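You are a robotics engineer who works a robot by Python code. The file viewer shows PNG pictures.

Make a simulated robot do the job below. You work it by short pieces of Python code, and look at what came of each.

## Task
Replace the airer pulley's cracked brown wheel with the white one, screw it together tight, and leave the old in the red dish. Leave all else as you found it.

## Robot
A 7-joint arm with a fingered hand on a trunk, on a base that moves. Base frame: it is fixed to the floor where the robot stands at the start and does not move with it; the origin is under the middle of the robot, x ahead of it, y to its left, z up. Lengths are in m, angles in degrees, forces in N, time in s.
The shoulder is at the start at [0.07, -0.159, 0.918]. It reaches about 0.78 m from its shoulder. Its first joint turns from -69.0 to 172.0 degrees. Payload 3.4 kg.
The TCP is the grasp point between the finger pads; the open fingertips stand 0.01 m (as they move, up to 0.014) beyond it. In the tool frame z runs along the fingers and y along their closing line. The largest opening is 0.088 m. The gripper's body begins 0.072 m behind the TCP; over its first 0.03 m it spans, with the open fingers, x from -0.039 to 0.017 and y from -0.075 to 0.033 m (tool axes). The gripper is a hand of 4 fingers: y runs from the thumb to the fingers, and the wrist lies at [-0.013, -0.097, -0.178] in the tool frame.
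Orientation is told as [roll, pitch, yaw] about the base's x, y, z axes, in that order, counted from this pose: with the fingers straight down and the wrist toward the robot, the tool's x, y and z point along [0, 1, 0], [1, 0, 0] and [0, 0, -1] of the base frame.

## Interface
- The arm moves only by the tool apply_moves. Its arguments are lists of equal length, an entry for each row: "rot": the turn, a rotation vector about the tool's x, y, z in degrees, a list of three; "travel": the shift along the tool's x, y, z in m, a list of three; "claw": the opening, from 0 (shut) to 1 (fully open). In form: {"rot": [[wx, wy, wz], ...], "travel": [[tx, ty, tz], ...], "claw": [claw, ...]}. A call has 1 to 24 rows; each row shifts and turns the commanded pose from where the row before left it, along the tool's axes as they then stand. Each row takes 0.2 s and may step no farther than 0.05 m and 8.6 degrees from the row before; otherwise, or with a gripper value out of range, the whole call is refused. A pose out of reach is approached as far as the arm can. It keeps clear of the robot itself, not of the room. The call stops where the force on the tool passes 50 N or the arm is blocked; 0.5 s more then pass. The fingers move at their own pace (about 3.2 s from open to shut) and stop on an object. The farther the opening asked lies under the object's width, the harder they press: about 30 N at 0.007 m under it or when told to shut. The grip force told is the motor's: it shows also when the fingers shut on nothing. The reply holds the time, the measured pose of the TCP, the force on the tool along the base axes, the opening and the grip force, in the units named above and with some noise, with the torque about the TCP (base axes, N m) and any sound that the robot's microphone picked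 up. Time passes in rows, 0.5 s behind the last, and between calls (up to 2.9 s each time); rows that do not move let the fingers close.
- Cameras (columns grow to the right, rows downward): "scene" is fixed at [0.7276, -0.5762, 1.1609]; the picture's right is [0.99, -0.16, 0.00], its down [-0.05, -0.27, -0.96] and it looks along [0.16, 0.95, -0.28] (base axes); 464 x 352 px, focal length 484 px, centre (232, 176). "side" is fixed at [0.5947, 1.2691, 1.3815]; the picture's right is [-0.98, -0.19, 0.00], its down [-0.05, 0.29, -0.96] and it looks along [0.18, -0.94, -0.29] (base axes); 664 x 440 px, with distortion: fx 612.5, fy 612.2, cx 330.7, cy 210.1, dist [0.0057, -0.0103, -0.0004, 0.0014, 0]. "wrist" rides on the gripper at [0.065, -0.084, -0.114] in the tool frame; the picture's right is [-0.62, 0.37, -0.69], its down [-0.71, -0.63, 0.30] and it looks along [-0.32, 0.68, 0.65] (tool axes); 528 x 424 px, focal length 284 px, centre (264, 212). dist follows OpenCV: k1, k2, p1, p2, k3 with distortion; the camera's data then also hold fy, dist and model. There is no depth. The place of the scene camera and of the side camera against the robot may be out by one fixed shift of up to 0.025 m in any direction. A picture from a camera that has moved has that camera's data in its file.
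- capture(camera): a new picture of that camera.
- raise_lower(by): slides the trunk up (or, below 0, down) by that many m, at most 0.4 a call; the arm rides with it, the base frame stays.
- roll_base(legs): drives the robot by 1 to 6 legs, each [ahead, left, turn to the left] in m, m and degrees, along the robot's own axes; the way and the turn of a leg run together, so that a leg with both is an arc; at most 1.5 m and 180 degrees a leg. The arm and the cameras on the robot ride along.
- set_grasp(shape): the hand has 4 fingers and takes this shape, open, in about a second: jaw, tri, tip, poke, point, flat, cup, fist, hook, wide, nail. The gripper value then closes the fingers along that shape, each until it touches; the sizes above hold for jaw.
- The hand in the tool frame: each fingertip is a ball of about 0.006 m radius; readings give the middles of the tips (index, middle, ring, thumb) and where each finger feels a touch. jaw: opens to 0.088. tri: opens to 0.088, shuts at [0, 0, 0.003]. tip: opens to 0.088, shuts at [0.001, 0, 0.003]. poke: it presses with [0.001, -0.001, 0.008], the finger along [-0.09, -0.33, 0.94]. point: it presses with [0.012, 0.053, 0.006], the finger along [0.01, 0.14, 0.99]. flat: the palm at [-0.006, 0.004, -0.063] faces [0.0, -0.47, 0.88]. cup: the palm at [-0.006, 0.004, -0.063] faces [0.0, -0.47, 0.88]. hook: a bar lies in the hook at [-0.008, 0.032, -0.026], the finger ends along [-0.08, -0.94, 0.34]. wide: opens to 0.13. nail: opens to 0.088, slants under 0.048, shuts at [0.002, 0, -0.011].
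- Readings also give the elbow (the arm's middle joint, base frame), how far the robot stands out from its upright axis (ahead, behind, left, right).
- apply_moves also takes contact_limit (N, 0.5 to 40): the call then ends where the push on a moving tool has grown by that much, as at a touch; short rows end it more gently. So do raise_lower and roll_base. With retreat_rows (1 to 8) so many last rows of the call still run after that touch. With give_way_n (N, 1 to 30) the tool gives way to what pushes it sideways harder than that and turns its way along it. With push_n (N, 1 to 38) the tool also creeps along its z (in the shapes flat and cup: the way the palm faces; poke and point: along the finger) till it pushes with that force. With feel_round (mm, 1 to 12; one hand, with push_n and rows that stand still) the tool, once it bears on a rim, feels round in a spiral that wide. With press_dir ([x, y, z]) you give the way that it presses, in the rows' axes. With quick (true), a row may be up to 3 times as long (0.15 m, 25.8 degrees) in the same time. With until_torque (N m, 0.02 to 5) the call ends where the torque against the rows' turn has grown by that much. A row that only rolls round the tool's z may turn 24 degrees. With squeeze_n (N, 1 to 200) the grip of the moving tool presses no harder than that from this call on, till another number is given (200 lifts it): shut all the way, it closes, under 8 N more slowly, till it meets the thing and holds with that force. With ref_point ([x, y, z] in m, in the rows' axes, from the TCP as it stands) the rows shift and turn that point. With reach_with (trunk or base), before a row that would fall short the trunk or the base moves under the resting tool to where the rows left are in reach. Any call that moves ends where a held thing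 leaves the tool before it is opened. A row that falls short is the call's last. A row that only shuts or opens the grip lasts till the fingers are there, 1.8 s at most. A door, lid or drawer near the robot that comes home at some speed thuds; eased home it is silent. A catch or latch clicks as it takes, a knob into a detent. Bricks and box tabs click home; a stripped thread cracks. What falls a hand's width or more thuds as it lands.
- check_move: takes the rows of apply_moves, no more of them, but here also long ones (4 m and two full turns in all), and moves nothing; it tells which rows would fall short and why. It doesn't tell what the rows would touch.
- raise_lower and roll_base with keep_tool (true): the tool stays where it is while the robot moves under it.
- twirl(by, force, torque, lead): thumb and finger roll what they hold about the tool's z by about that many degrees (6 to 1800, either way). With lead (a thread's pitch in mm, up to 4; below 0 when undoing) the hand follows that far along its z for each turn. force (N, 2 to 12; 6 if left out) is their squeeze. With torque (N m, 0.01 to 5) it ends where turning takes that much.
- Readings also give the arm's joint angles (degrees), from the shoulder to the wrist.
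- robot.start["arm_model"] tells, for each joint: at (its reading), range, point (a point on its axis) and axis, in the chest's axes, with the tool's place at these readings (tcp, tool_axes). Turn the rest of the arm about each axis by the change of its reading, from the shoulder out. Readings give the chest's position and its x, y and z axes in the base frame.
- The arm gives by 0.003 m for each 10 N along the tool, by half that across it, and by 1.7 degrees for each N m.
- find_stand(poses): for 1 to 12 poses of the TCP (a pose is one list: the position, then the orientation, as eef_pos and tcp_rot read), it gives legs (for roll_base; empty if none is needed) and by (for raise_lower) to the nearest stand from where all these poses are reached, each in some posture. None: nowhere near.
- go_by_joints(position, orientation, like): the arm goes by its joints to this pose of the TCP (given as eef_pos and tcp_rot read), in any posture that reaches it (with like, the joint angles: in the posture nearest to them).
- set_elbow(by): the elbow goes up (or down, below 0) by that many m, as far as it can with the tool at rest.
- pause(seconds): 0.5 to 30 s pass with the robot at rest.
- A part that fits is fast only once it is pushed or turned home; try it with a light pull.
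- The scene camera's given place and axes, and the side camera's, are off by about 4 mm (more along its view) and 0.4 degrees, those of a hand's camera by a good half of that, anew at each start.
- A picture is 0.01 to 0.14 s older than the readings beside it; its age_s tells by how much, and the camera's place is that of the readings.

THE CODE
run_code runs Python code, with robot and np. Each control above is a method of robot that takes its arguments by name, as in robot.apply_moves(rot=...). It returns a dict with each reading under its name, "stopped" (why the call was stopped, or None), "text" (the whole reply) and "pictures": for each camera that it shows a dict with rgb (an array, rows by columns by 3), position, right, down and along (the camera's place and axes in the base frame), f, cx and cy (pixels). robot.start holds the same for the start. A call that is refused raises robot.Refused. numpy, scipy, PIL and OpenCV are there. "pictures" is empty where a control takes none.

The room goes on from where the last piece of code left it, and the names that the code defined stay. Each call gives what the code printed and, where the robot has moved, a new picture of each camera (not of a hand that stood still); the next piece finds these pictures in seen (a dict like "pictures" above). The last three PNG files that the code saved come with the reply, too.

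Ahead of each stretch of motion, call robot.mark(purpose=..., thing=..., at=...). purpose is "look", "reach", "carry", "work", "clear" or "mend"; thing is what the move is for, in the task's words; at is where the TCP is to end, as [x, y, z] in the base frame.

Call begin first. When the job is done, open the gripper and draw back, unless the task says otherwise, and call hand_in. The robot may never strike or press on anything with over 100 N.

Request:
begin()

```text
The code runs in /workdir/runs/start0.
t: 0.0
eef_pos: [0.4528, 0.0664, 1.0249]
tcp_rot: [0.0, -0.1, 0.1]
wrist_force: [-0.1, -0.5, 0.1]
torque: [-0.01, 0.0, 0.01]
finger_gap: 0.0873
gripper_force: 0.0
shape: jaw
fingertips: [[0.0058, 0.0492, 0.0015], [-0.0094, 0.0497, 0.0032], [-0.0229, 0.05, 0.0], [0.0001, -0.0497, 0.002]]
joint angles: [147.2, 14.7, 74.5, 86.3, 110.3, 81.7, -112.6]
elbow: [0.2276, -0.2036, 1.1479]
trunk travel left (down, up): [-0.54, 0.3]
robot x, y, heading: [-0.0008, -0.0006, -0.2]
stands out: [0.517, 0.225, 0.222, 0.271]
chest position: [0.0005, -0.0007, 0.9176]
chest axes: [[1.0, 0.0, -0.0004], [0.0, 1.0, 0.0006], [0.0004, -0.0006, 1.0]]
at 0 s; pictures: scene, wrist, side
```

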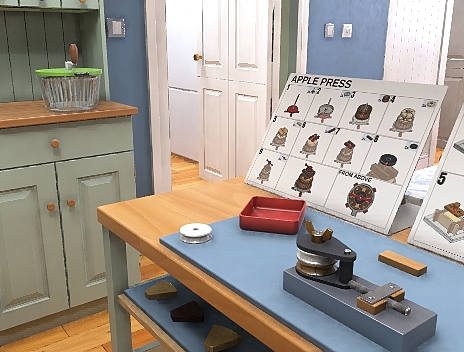

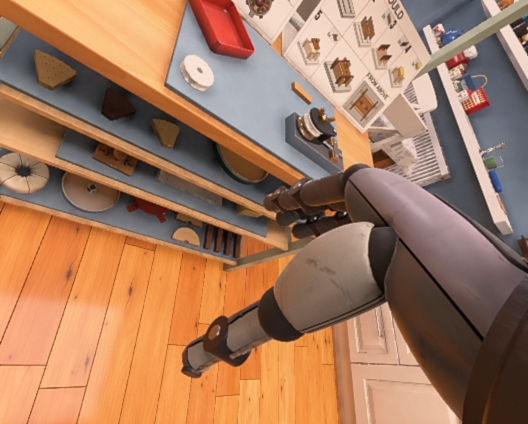

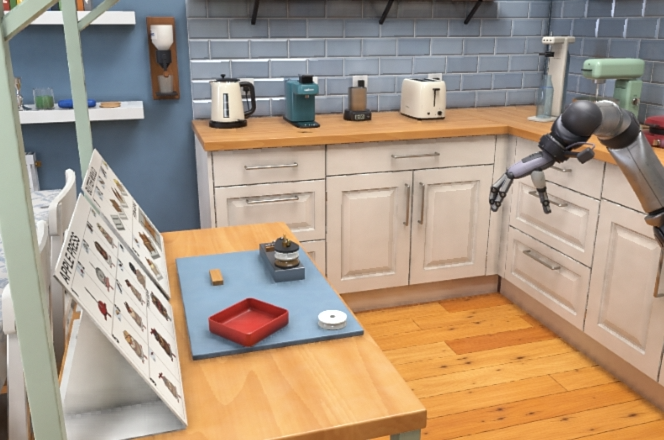

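```python
from PIL import Image
import cv2, json
print(robot.start.keys())
print(robot.start['arm_model'])
P=robot.start['pictures']
for k,v in P.items():
    print(k,{a:(b if a!='rgb' else b.shape) for a,b in v.items()})
def crop(p,box,s,name):
    im=Image.fromarray(np.asarray(p['rgb'] if isinstance(p,dict) else p).astype(np.uint8)).crop(box)
    im=im.resize((int(im.width*s),int(im.height*s)),Image.BICUBIC); im.save(name); return im
crop(P['scene'],(270,205,450,352),6,'a.png')
crop(P['side'],(190,220,370,360),6,'b.png')
crop(P['wrist'],(260,70,370,190),8,'c.png')
```

```text
dict_keys(['stopped', 'text', 't', 'eef_pos', 'tcp_rot', 'wrist_force', 'torque', 'finger_gap', 'gripper_force', 'shape', 'fingertips', 'joint angles', 'elbow', 'trunk travel left (down, up)', 'robot x, y, heading', 'stands out', 'chest position', 'chest axes', 'pictures', 'arm_model'])
{'at': [147.18, 14.71, 74.48, 86.29, 110.32, 81.68, -112.57], 'range': [[-66.0, 170.0], [-23.0, 147.0], [-147.0, 147.0], [2.0, 144.0], [-164.0, 164.0], [-115.0, 115.0], [-172.0, 172.0]], 'point': [[0.0696, -0.0916, 0.0004], [0.0696, -0.1583, 0.0004], [0.1136, -0.1795, 0.0686], [0.2263, -0.2025, 0.2296], [0.2772, -0.126, 0.2632], [0.3548, 0.0556, 0.2856], [0.3879, 0.0555, 0.2417]], 'axis': [[0.0, -1.0, 0.0006], [0.8406, -0.0003, -0.5417], [0.5239, -0.2535, 0.8132], [-0.7731, 0.2591, 0.5789], [0.3906, 0.9136, 0.1127], [-0.737, 0.3837, -0.5563], [0.6022, -0.0006, -0.7983]], 'slides': [False, False, False, False, False, False, False], 'tcp': [0.4518, 0.068, 0.1078], 'tool_axes': [[0.0004, 1.0, -0.0005], [1.0, -0.0004, 0.0005], [0.0005, -0.0005, -1.0]]}
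scene {'position': array([ 0.7276, -0.5762,  1.1609]), 'right': array([ 0.9867, -0.1624,  0.    ]), 'down': array([-0.0451, -0.2741, -0.9606]), 'along': array([ 0.156 ,  0.9479, -0.2778]), 'f': 483.6, 'cx': 232.0, 'cy': 176.0, 'age_s': 0.103, 'rgb': (352, 464, 3)}
wrist {'position': array([0.3689, 0.1311, 1.1384]), 'right': array([ 0.3683, -0.6196,  0.6932]), 'down': array([-0.6291, -0.715 , -0.305 ]), 'along': array([ 0.6846, -0.3238, -0.6531]), 'f': 284.3, 'cx': 264.0, 'cy': 212.0, 'age_s': 0.018, 'rgb': (424, 528, 3)}
side {'position': array([0.5947, 1.2691, 1.3815]), 'right': array([-0.9823, -0.1874,  0.    ]), 'down': array([-0.0545,  0.2854, -0.9568]), 'along': array([ 0.1794, -0.9399, -0.2906]), 'f': 612.5, 'cx': 330.7, 'cy': 210.1, 'fy': 612.2, 'dist': array([ 0.0057, -0.0103, -0.0004,  0.0014,  0.    ]), 'model': 'radial', 'age_s': 0.06, 'rgb': (440, 664, 3)}
at 0 s; pictures: a.png, b.png, c.png
```

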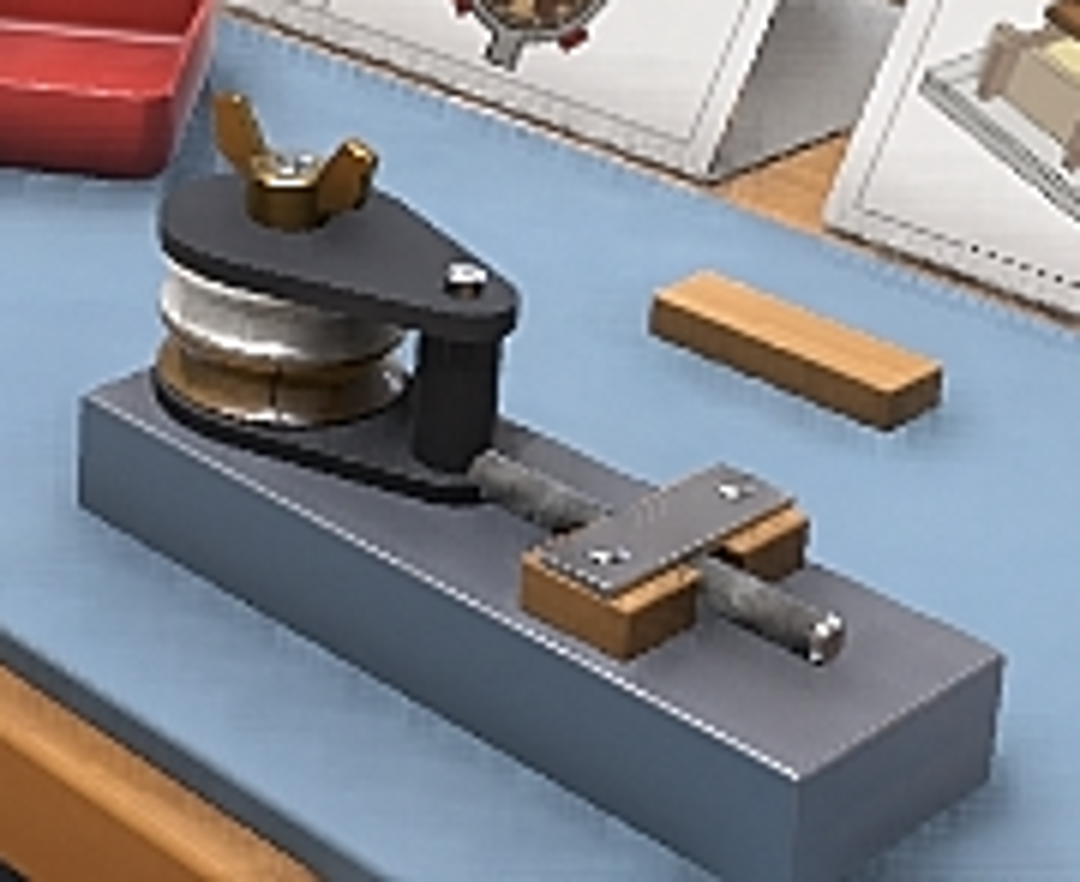

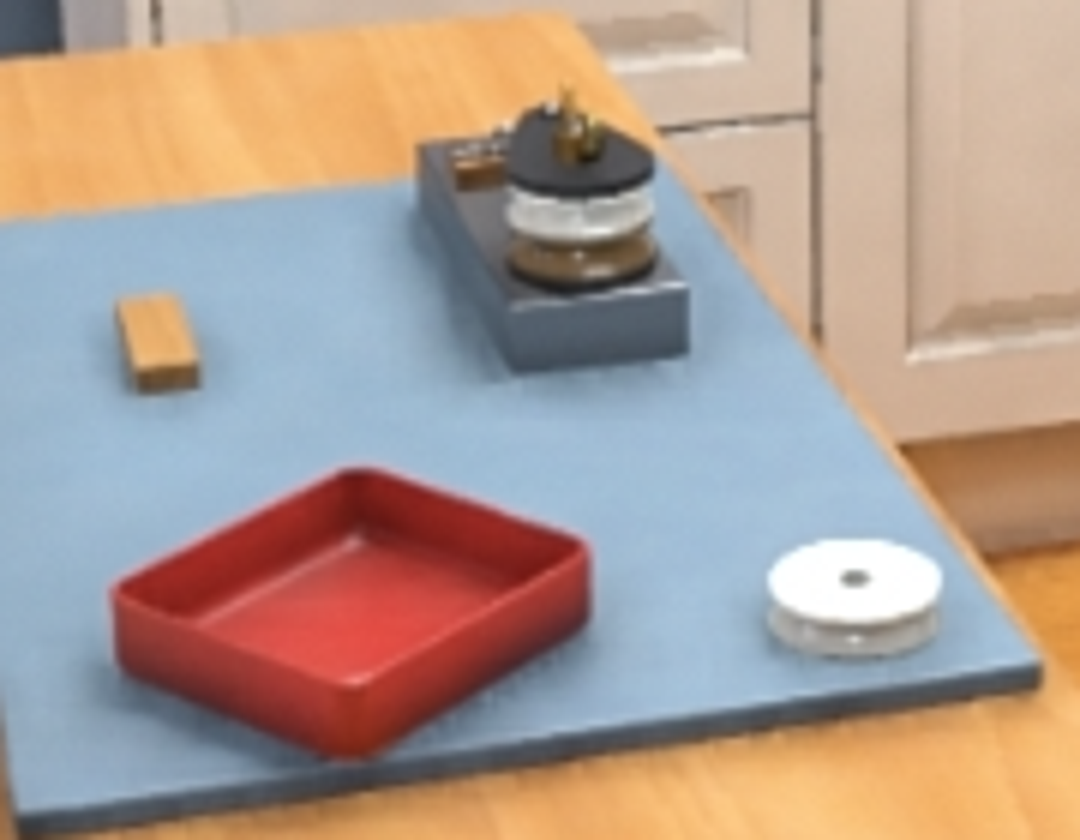

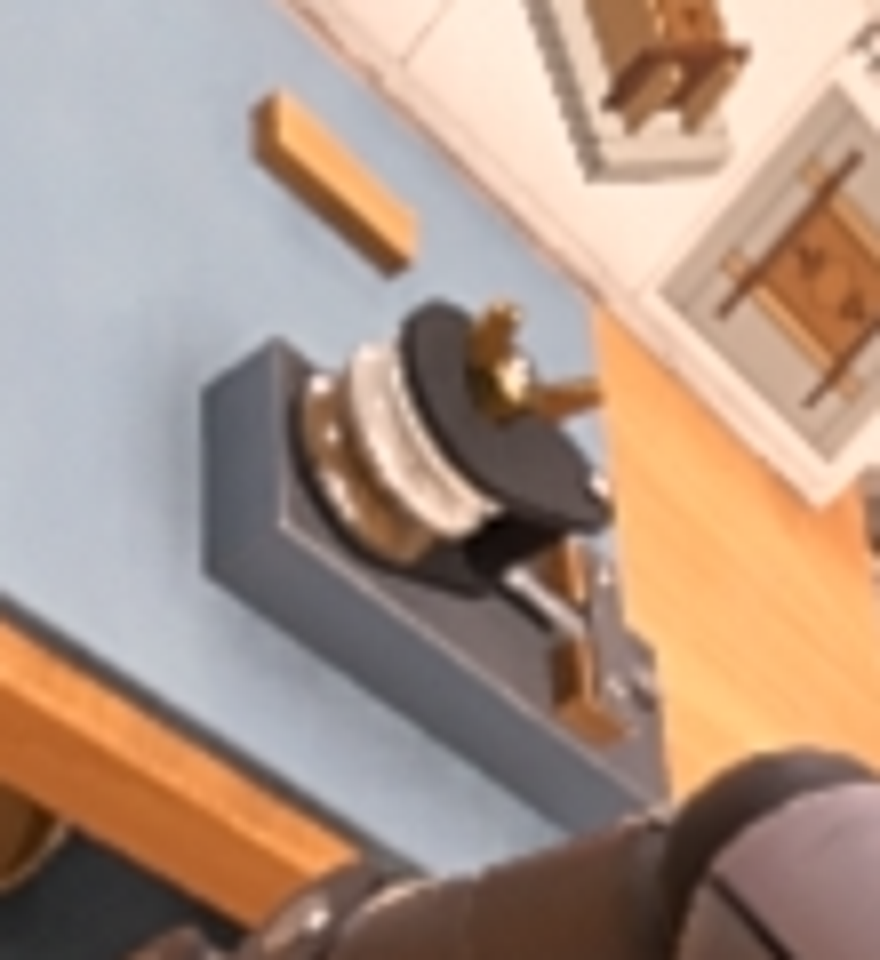

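```python
def cap(cam,n=6):
    ims=[]
    for i in range(n):
        r=robot.capture(camera=cam); p=r['pictures'][cam]; ims.append(p['rgb'].astype(float))
    p=dict(p); p['rgb']=np.clip(np.mean(ims,0),0,255).round().astype(np.uint8); p['t']=r.get('t'); p['ims']=ims
    return p
S0=cap('scene',8); D0=cap('side',8); W0=cap('wrist',8)
print(S0['t'],W0['t'], np.std(S0['ims'],0).mean(), np.std(D0['ims'],0).mean(), np.std(W0['ims'],0).mean())
from PIL import ImageDraw
def gcrop(p,box,s,name,step=10,pts=None):
    im=Image.fromarray(np.asarray(p['rgb']).astype(np.uint8)).crop(box)
    im=im.resize((int(im.width*s),int(im.height*s)),Image.LANCZOS)
    d=ImageDraw.Draw(im)
    for x in range((box[0]//step+1)*step,box[2],step):
        X=(x+0.5-box[0])*s; d.line([(X,0),(X,8)],fill=(255,255,0)); d.text((X+2,8),str(x),fill=(255,0,0))
        for y in range((box[1]//step+1)*step,box[3],step):
            Y=(y+0.5-box[1])*s; d.point([(X,Y),(X+1,Y),(X,Y+1),(X-1,Y),(X,Y-1)],fill=(255,255,0))
    for y in range((box[1]//step+1)*step,box[3],step):
        Y=(y+0.5-box[1])*s; d.line([(0,Y),(8,Y)],fill=(255,255,0)); d.text((10,Y-4),str(y),fill=(255,0,0))
    if pts is not None:
        for q in pts:
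            X=(q[0]+0.5-box[0])*s;Y=(q[1]+0.5-box[1])*s
            d.ellipse([X-1,Y-1,X+1,Y+1],fill=(0,255,0))
    im.save(name)
gcrop(S0,(275,210,375,300),11,'a.png')
gcrop(D0,(250,225,320,290),14,'b.png')
gcrop(S0,(150,180,320,260),7,'c.png')
```

```text
None None 0.6905954085341459 0.7116113015718885 4.5358200722197255
at 0 s; pictures: a.png, b.png, c.png
```

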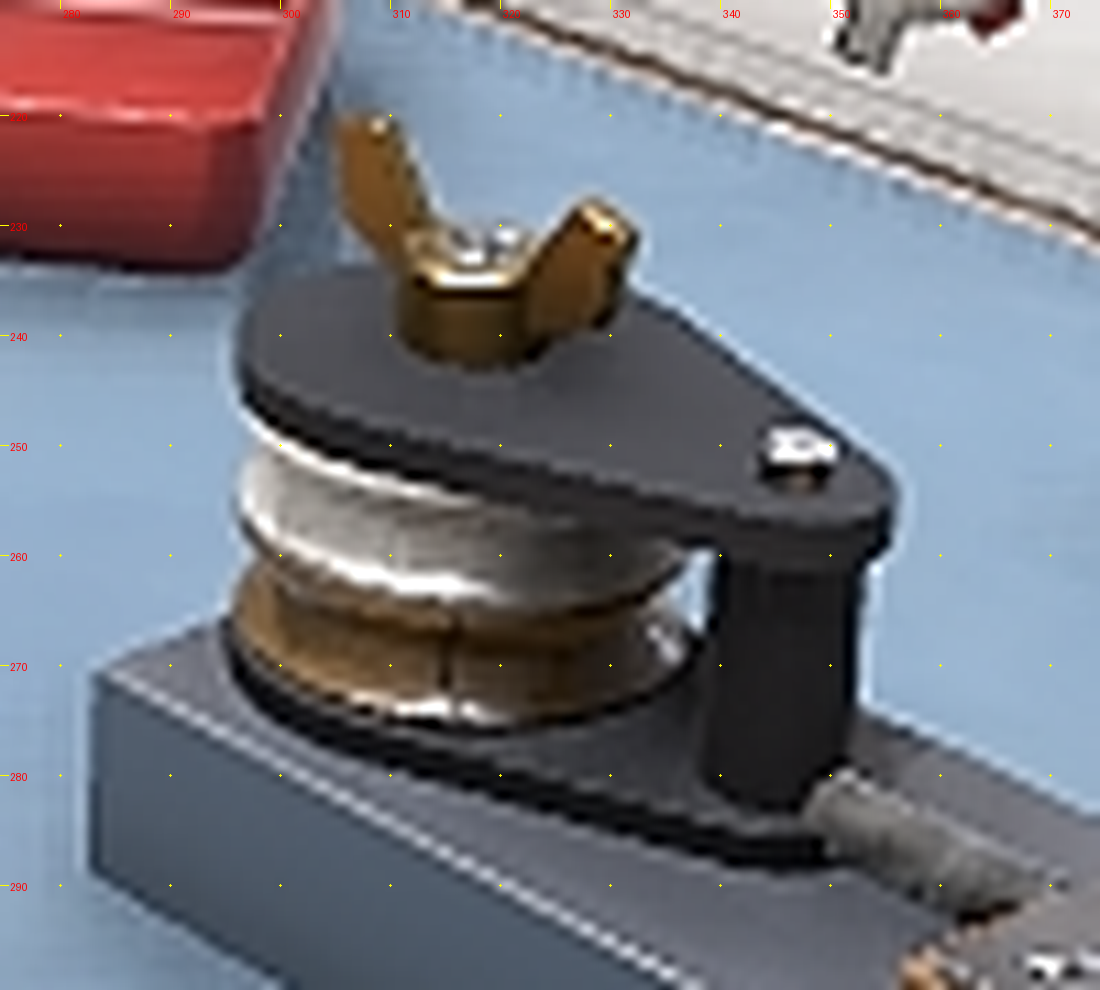

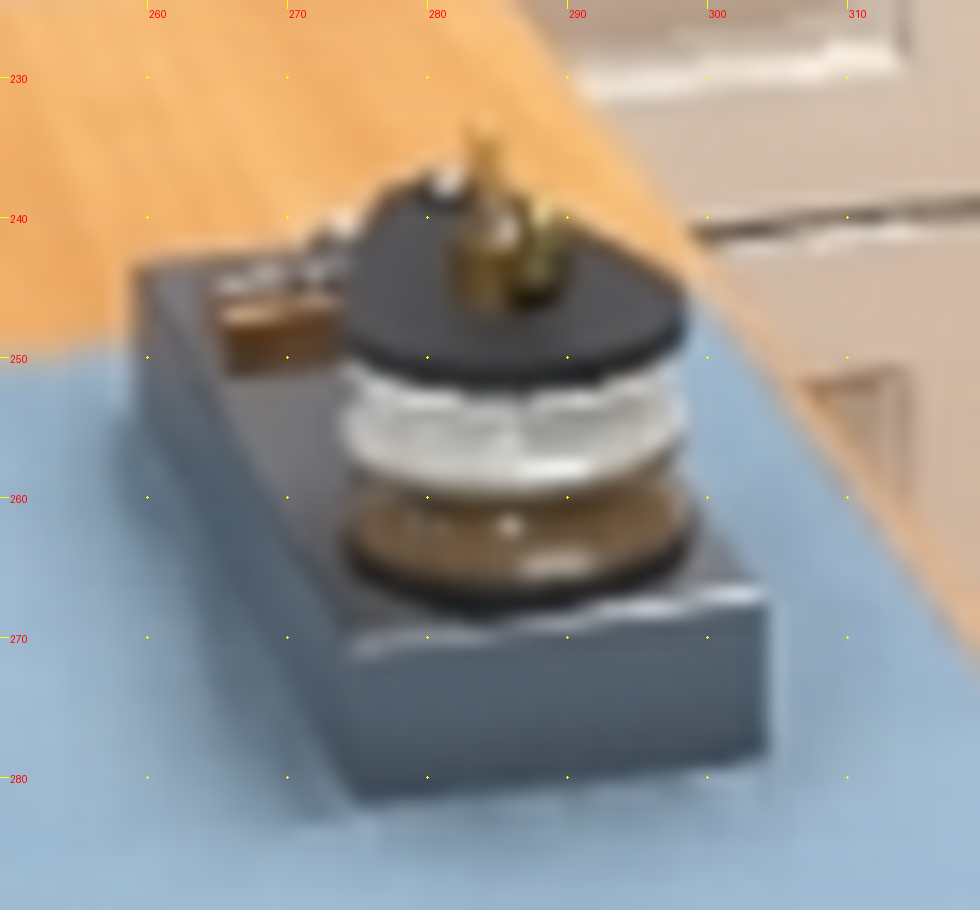

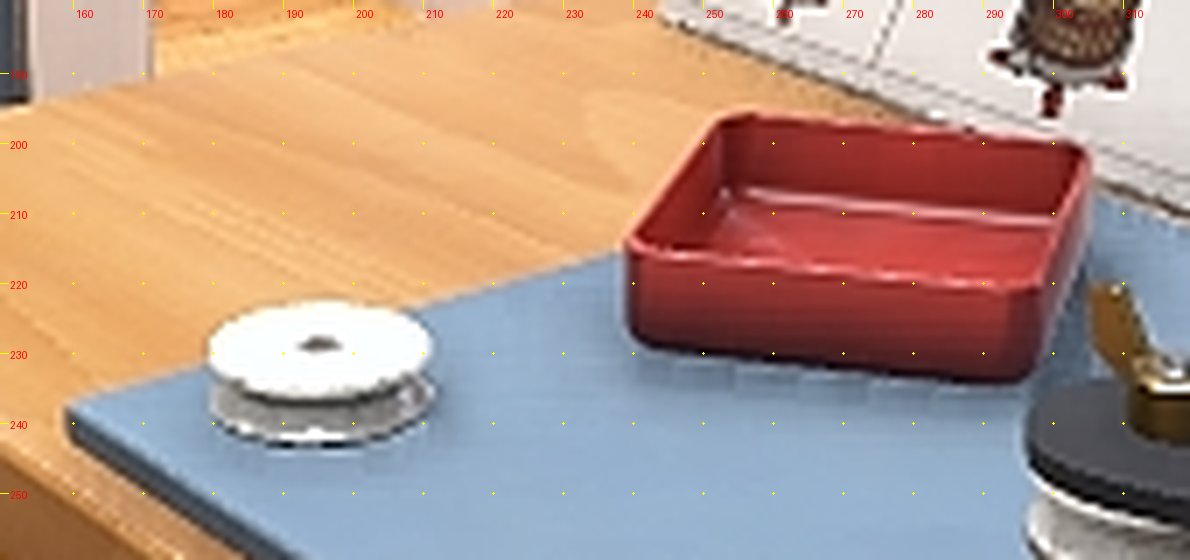

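```python
gcrop(W0,(275,70,360,180),10,'a.png')
gcrop(W0,(155,0,265,110),10,'b.png')
gcrop(D0,(170,250,375,370),6,'c.png')
```

```text
at 0 s; pictures: a.png, b.png, c.png
```

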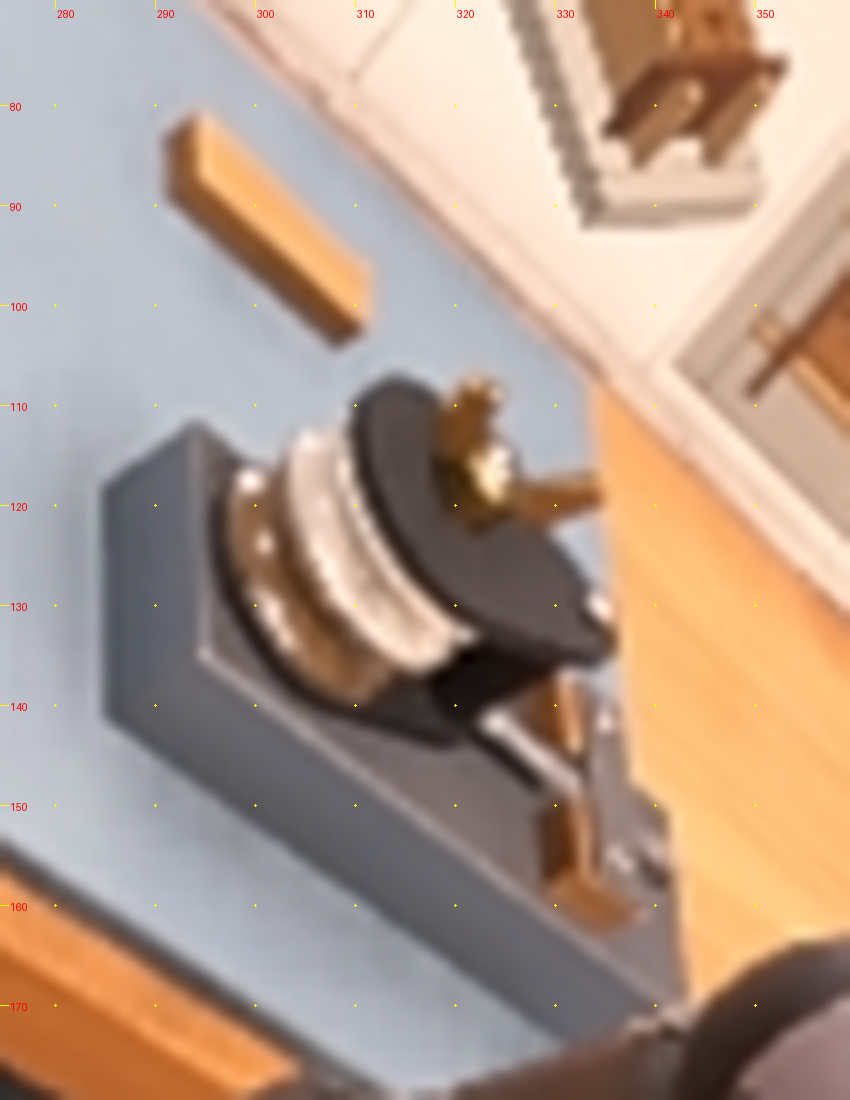

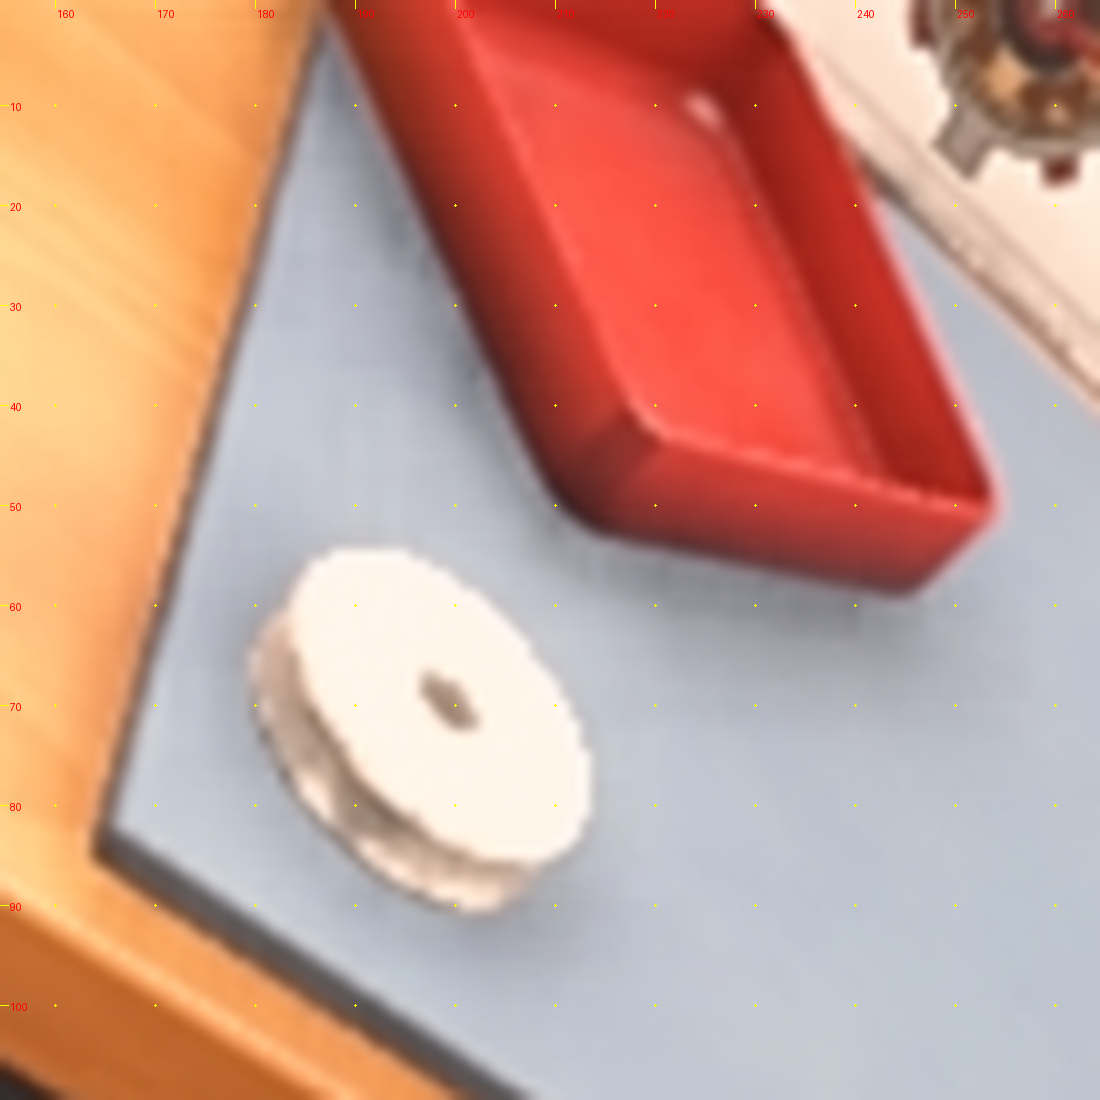

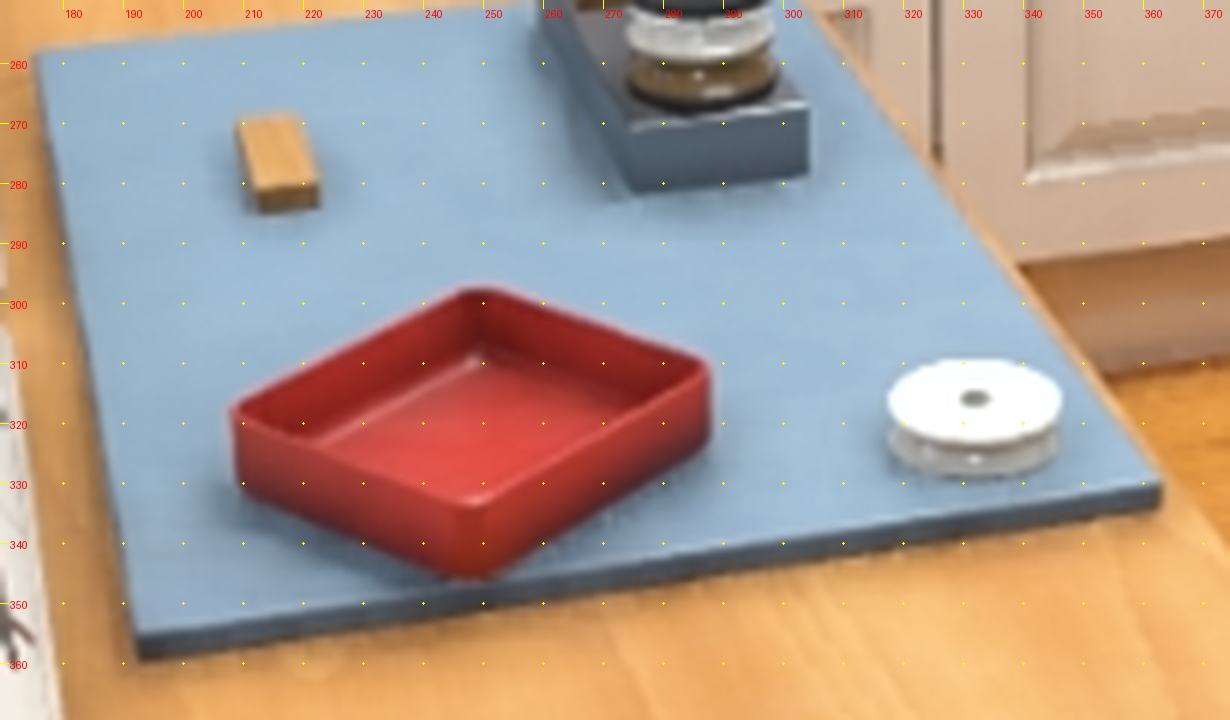

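```python
from scipy.optimize import least_squares
from scipy.spatial.transform import Rotation as Rot
np.set_printoptions(precision=4,suppress=True,linewidth=150)
def proj(p,X):
    X=np.atleast_2d(X); d=X-p['position']
    z=d@p['along']; x=d@p['right']/z; y=d@p['down']/z
    if p.get('dist') is not None:
        k1,k2,p1,p2,k3=p['dist']; r2=x*x+y*y; k=1+k1*r2+k2*r2*r2+k3*r2**3
        x,y=x*k+2*p1*x*y+p2*(r2+2*x*x), y*k+p1*(r2+2*y*y)+2*p2*x*y
    return np.stack([x*p['f']+p['cx']-0.5,y*p.get('fy',p['f'])+p['cy']-0.5],1)
def ray(p,uv):
    x=(uv[0]+0.5-p['cx'])/p['f']; y=(uv[1]+0.5-p['cy'])/p.get('fy',p['f'])
    if p.get('dist') is not None:
        x,y=cv2.undistortPoints(np.array([[[x,y]]],float),np.eye(3),np.array(p['dist']))[0,0]
    d=p['along']+x*p['right']+y*p['down']; return np.array(p['position']),d/np.linalg.norm(d)
def tri(obs):
    A=np.zeros((3,3));b=np.zeros(3)
    for p,uv in obs:
        o,d=ray(p,uv); M=np.eye(3)-np.outer(d,d);A+=M;b+=M@o
    X=np.linalg.solve(A,b)
    return X,[np.round(proj(p,X)[0]-uv,1) for p,uv in obs]
def onz(p,uv,z):
    o,d=ray(p,uv); return o+d*(z-o[2])/d[2]
pts={
 'newhole':dict(s=(195,228.7),d=(331.9,315.8),w=(199.3,69.6)),
 'matcorner':dict(s=(158.7,237.8),d=(363.2,329.5),w=(165.3,81.8)),
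 'blockcorner':dict(s=(282.7,270.3),d=(304.2,266.4),w=(294.8,135)),
 'blockcornerb':dict(s=(282.6,288.3),d=(304.2,278.3),w=(284.8,141)),
 'stud':dict(s=(317.6,231.8),d=(286.3,240.3),w=(324,116.6)),
 'pin':dict(s=(347.3,249.6),d=(281.4,237.2),w=(334.6,129.8)),
 'strip':dict(s=(378.4,253.8),d=(222.5,279.8),w=(294.3,86.8)),
 'dish1':dict(s=(239.4,214),d=(287.5,310.6),w=(219.3,42.3)),
}
for k,o in pts.items():
    print(k,*tri([(S0,o['s']),(D0,o['d'])]),'|',*tri([(S0,o['s']),(W0,o['w'])]),'|',*tri([(D0,o['d']),(W0,o['w'])]))
def adj(p,sh,rv):
    q=dict(p); R=Rot.from_rotvec(rv).as_matrix(); q['position']=p['position']+sh
    for a in ('right','down','along'): q[a]=R@p[a]
    return q
names=list(pts)
def res(x):
    sh=x[:3]; S=adj(S0,sh+x[3:6],x[6:9]); D=adj(D0,sh+x[9:12],x[12:15]); W=adj(W0,x[15:18],x[18:21])
    r=[sh/0.012,x[3:6]/0.003,x[6:9]/0.005,x[9:12]/0.003,x[12:15]/0.005,x[15:18]/0.0018,x[18:21]/0.003]
    for i,k in enumerate(names):
        X=x[21+3*i:24+3*i]
        for c,a in ((S,'s'),(D,'d'),(W,'w')): r.append((proj(c,X)[0]-pts[k][a])/0.4)
    return np.concatenate(r)
x0=np.concatenate([np.zeros(21)]+[tri([(S0,pts[k]['s']),(W0,pts[k]['w'])])[0] for k in names])
sol=least_squares(res,x0); x=sol.x; print(sol.cost); print(x[:21].reshape(-1,3))
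for i,k in enumerate(names): print(k,x[21+3*i:24+3*i])
S1=adj(S0,x[:3]+x[3:6],x[6:9]); D1=adj(D0,x[:3]+x[9:12],x[12:15]); W1=adj(W0,x[15:18],x[18:21])
gcrop(S0,(340,240,450,352),9,'a.png')
gcrop(D0,(470,90,664,240),6,'b.png')
```

```text
newhole [0.793  0.2084 0.8377] [array([ 0.5, -0.2]), array([0.4, 0.1])] | [0.792  0.2112 0.8355] [array([-0.2,  0.4]), array([ 0.3, -0.4])] | [0.7923 0.2103 0.8369] [array([0.5, 1. ]), array([ 1.2, -0.5])]
matcorner [0.7299 0.2192 0.8202] [array([ 0.5, -0.1]), array([0.4, 0.1])] | [0.7288 0.2234 0.8179] [array([-0.1,  0.2]), array([ 0.2, -0.2])] | [0.7289 0.2224 0.8201] [array([0.7, 0.9]), array([ 1.4, -0.6])]
blockcorner [0.8954 0.006  0.8519] [array([ 0.5, -0.3]), array([0.3, 0.2])] | [0.8966 0.0135 0.847 ] [array([-0.2,  0.3]), array([ 0.2, -0.2])] | [0.8931 0.0135 0.8521] [array([0.5, 1.4]), array([ 1.6, -0.6])]
blockcornerb [0.8959 0.0072 0.8233] [array([ 0.2, -0.1]), array([0.1, 0.1])] | [0.8974 0.0138 0.8189] [array([-0.1,  0.2]), array([ 0.1, -0.1])] | [0.8935 0.0141 0.8239] [array([0.4, 1.1]), array([ 1.2, -0.5])]
stud [ 0.9389 -0.0027  0.9092] [array([ 0.2, -0.2]), array([0.1, 0.1])] | [0.9405 0.0044 0.9036] [array([-0.6,  1.6]), array([ 0.8, -0.9])] | [0.9364 0.0038 0.9074] [array([0.5, 1.8]), array([ 2.1, -0.8])]
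pin [ 0.963  -0.0458  0.9006] [array([-0.3,  0.2]), array([-0.2, -0.1])] | [ 0.966  -0.0387  0.8957] [array([-0.5,  1.2]), array([ 0.6, -0.6])] | [ 0.9597 -0.0381  0.8999] [array([0.3, 1.4]), array([ 1.5, -0.6])]
strip [1.0682 0.0717 0.8326] [array([ 0.3, -0.3]), array([0.2, 0.2])] | [1.0703 0.0772 0.8282] [array([-0.3,  0.7]), array([ 0.3, -0.4])] | [1.0659 0.0765 0.8322] [array([0.4, 1.3]), array([ 1.2, -0.5])]
dish1 [0.8758 0.2308 0.8517] [array([ 0.5, -0.3]), array([0.4, 0.2])] | [0.874  0.2313 0.8489] [array([-0.5,  1.2]), array([ 0.8, -1.2])] | [0.8755 0.2301 0.8489] [array([0.7, 1.4]), array([ 1.6, -0.7])]
7.31588859181683
[[ 0.0054  0.0066 -0.0103]
 [ 0.0008  0.0003 -0.    ]
 [-0.0014 -0.0017 -0.0032]
 [-0.0005  0.0001 -0.0006]
 [-0.0003 -0.0021  0.0009]
 [-0.0001 -0.0001  0.0002]
 [ 0.0013  0.0013 -0.0005]]
newhole [0.8014 0.2131 0.8268]
matcorner [0.7379 0.2256 0.809 ]
blockcorner [0.9033 0.0113 0.8413]
blockcornerb [0.9041 0.0121 0.8129]
stud [0.9467 0.0021 0.8985]
pin [ 0.9711 -0.041   0.8906]
strip [1.0764 0.0763 0.8223]
dish1 [0.884  0.2335 0.8404]
at 0 s; pictures: a.png, b.png
```

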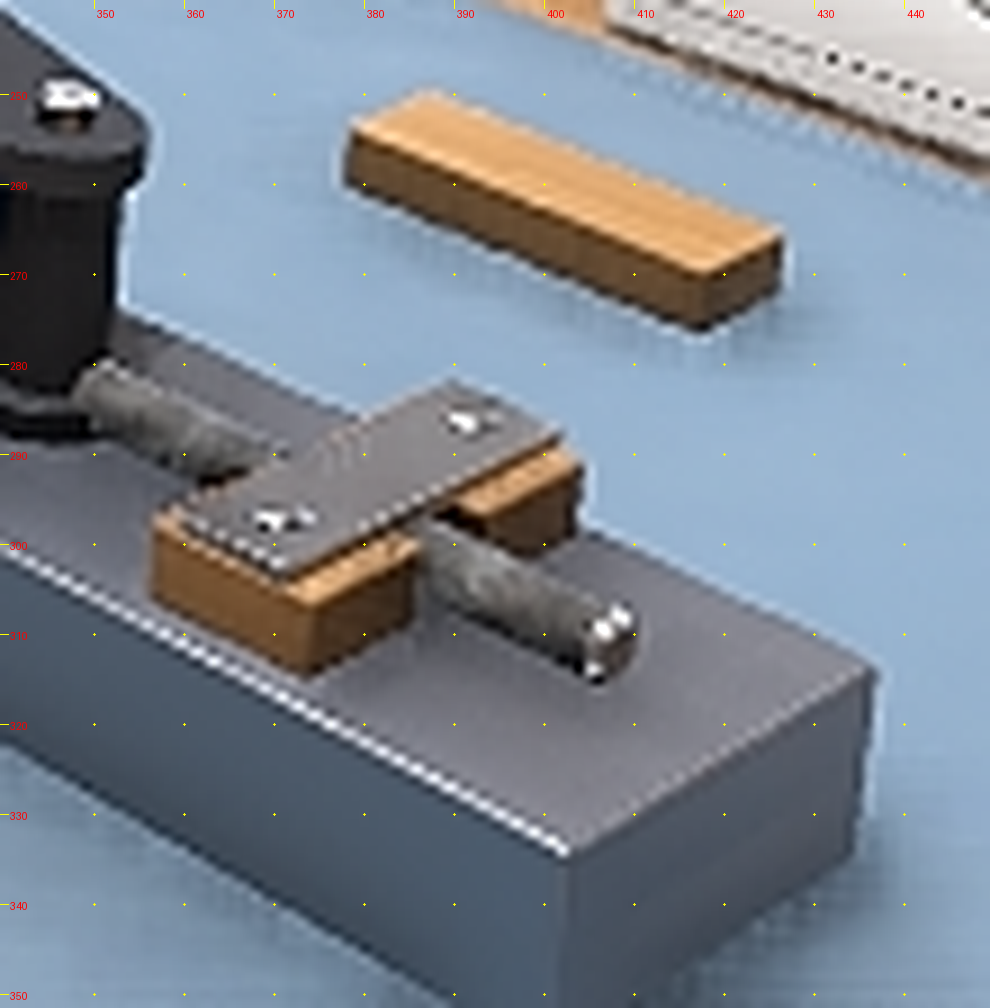

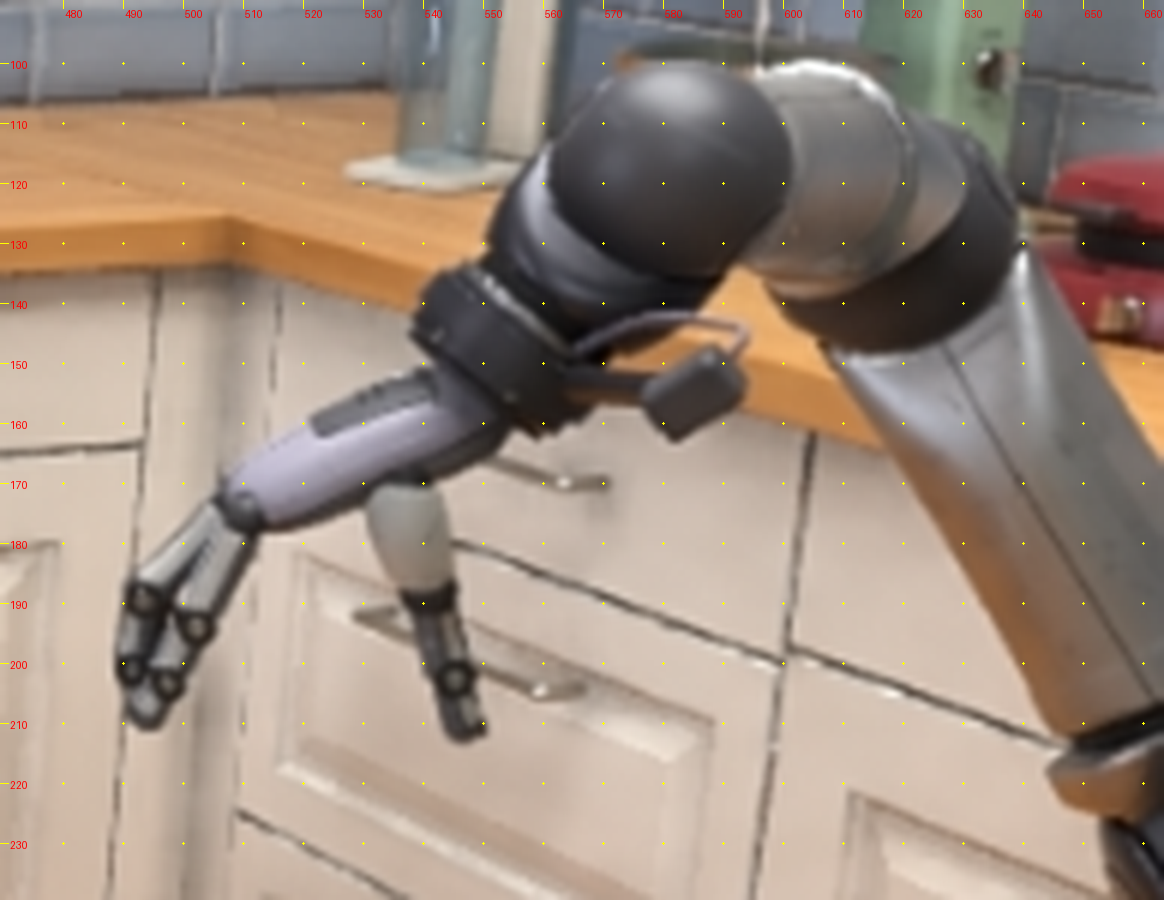

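```python
R0=np.array([[0,1,0],[1,0,0],[0,0,-1.]]).T
def Rof(rpy): return Rot.from_euler('xyz',rpy,degrees=True).as_matrix()@R0
def rpyof(R): return Rot.from_matrix(R@R0.T).as_euler('xyz',degrees=True)
st=robot.start
tips=np.array(st['eef_pos'])+np.array(st['fingertips'])@Rof(st['tcp_rot']).T
print(tips); print(proj(D0,tips)); print(proj(D1,tips))
zm=0.811
for n,uv in dict(matNL=(363.2,329.5),matFL=(191.7,354.8),matFR=(175.5,258.5),tabNL=(426,409),tabNR=(285,222)).items(): print(n,onz(D1,uv,zm if 'mat' in n else zm-0.008))
for uv in [(378.4,253.8),(386.5,249.8),(426.7,265.6),(417.5,270)]: print('strip',onz(S1,uv,0.8223))
for uv in [(282.7,270.3),(402.5,334),(437,314)]: print('block',onz(S1,uv,0.8413))
for uv in [(287.5,310.6),(249.5,297),(208,317.5),(248,333)]: print('dish',onz(D1,uv,0.8404))
for uv in [(179.3,229.5),(211.3,228.7)]: print('wheel',onz(S1,uv,0.8268))
print(tri([(S1,(307.5,220.7)),(W1,(322.5,108))]),tri([(S1,(329.5,229)),(W1,(334,118.5))]))
Image.fromarray(D0['rgb']).resize((1328,880),Image.LANCZOS).save('a.png')
Image.fromarray(S0['rgb']).resize((1160,880),Image.LANCZOS).save('b.png')
Image.fromarray(W0['rgb']).resize((1056,848),Image.LANCZOS).save('c.png')
```

```text
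[[0.502  0.0723 1.0235]
 [0.5025 0.0571 1.0218]
 [0.5028 0.0436 1.025 ]
 [0.4031 0.0664 1.0228]]
[[489.755  212.6316]
 [488.9837 211.226 ]
 [488.5673 207.7814]
 [541.6719 214.8766]]
[[493.5008 206.6556]
 [492.6943 205.3272]
 [492.2461 201.9457]
 [545.4022 208.7462]]
matNL [0.7376 0.228  0.811 ]
matFL [1.0228 0.3773 0.811 ]
matFR [ 1.2494 -0.0536  0.811 ]
tabNL [0.6094 0.4493 0.803 ]
tabNR [ 1.0628 -0.4132  0.803 ]
strip [1.0758 0.0757 0.8223]
strip [1.0953 0.0874 0.8223]
strip [1.1284 0.0261 0.8223]
strip [1.1075 0.0154 0.8223]
block [0.9029 0.0107 0.8413]
block [ 0.9914 -0.1529  0.8413]
block [ 1.0503 -0.1231  0.8413]
dish [0.8846 0.2342 0.8404]
dish [0.9762 0.1887 0.8404]
dish [1.025  0.2903 0.8404]
dish [0.9315 0.3344 0.8404]
wheel [0.7742 0.2137 0.8268]
wheel [0.8293 0.2084 0.8268]
(array([0.9383, 0.0203, 0.9083]), [array([ 0.1, -0.2]), array([-0.1,  0.1])]) (array([ 0.9564, -0.0149,  0.9091]), [array([ 0. , -0.1]), array([-0.,  0.])])
at 0 s; pictures: a.png, b.png, c.png
```

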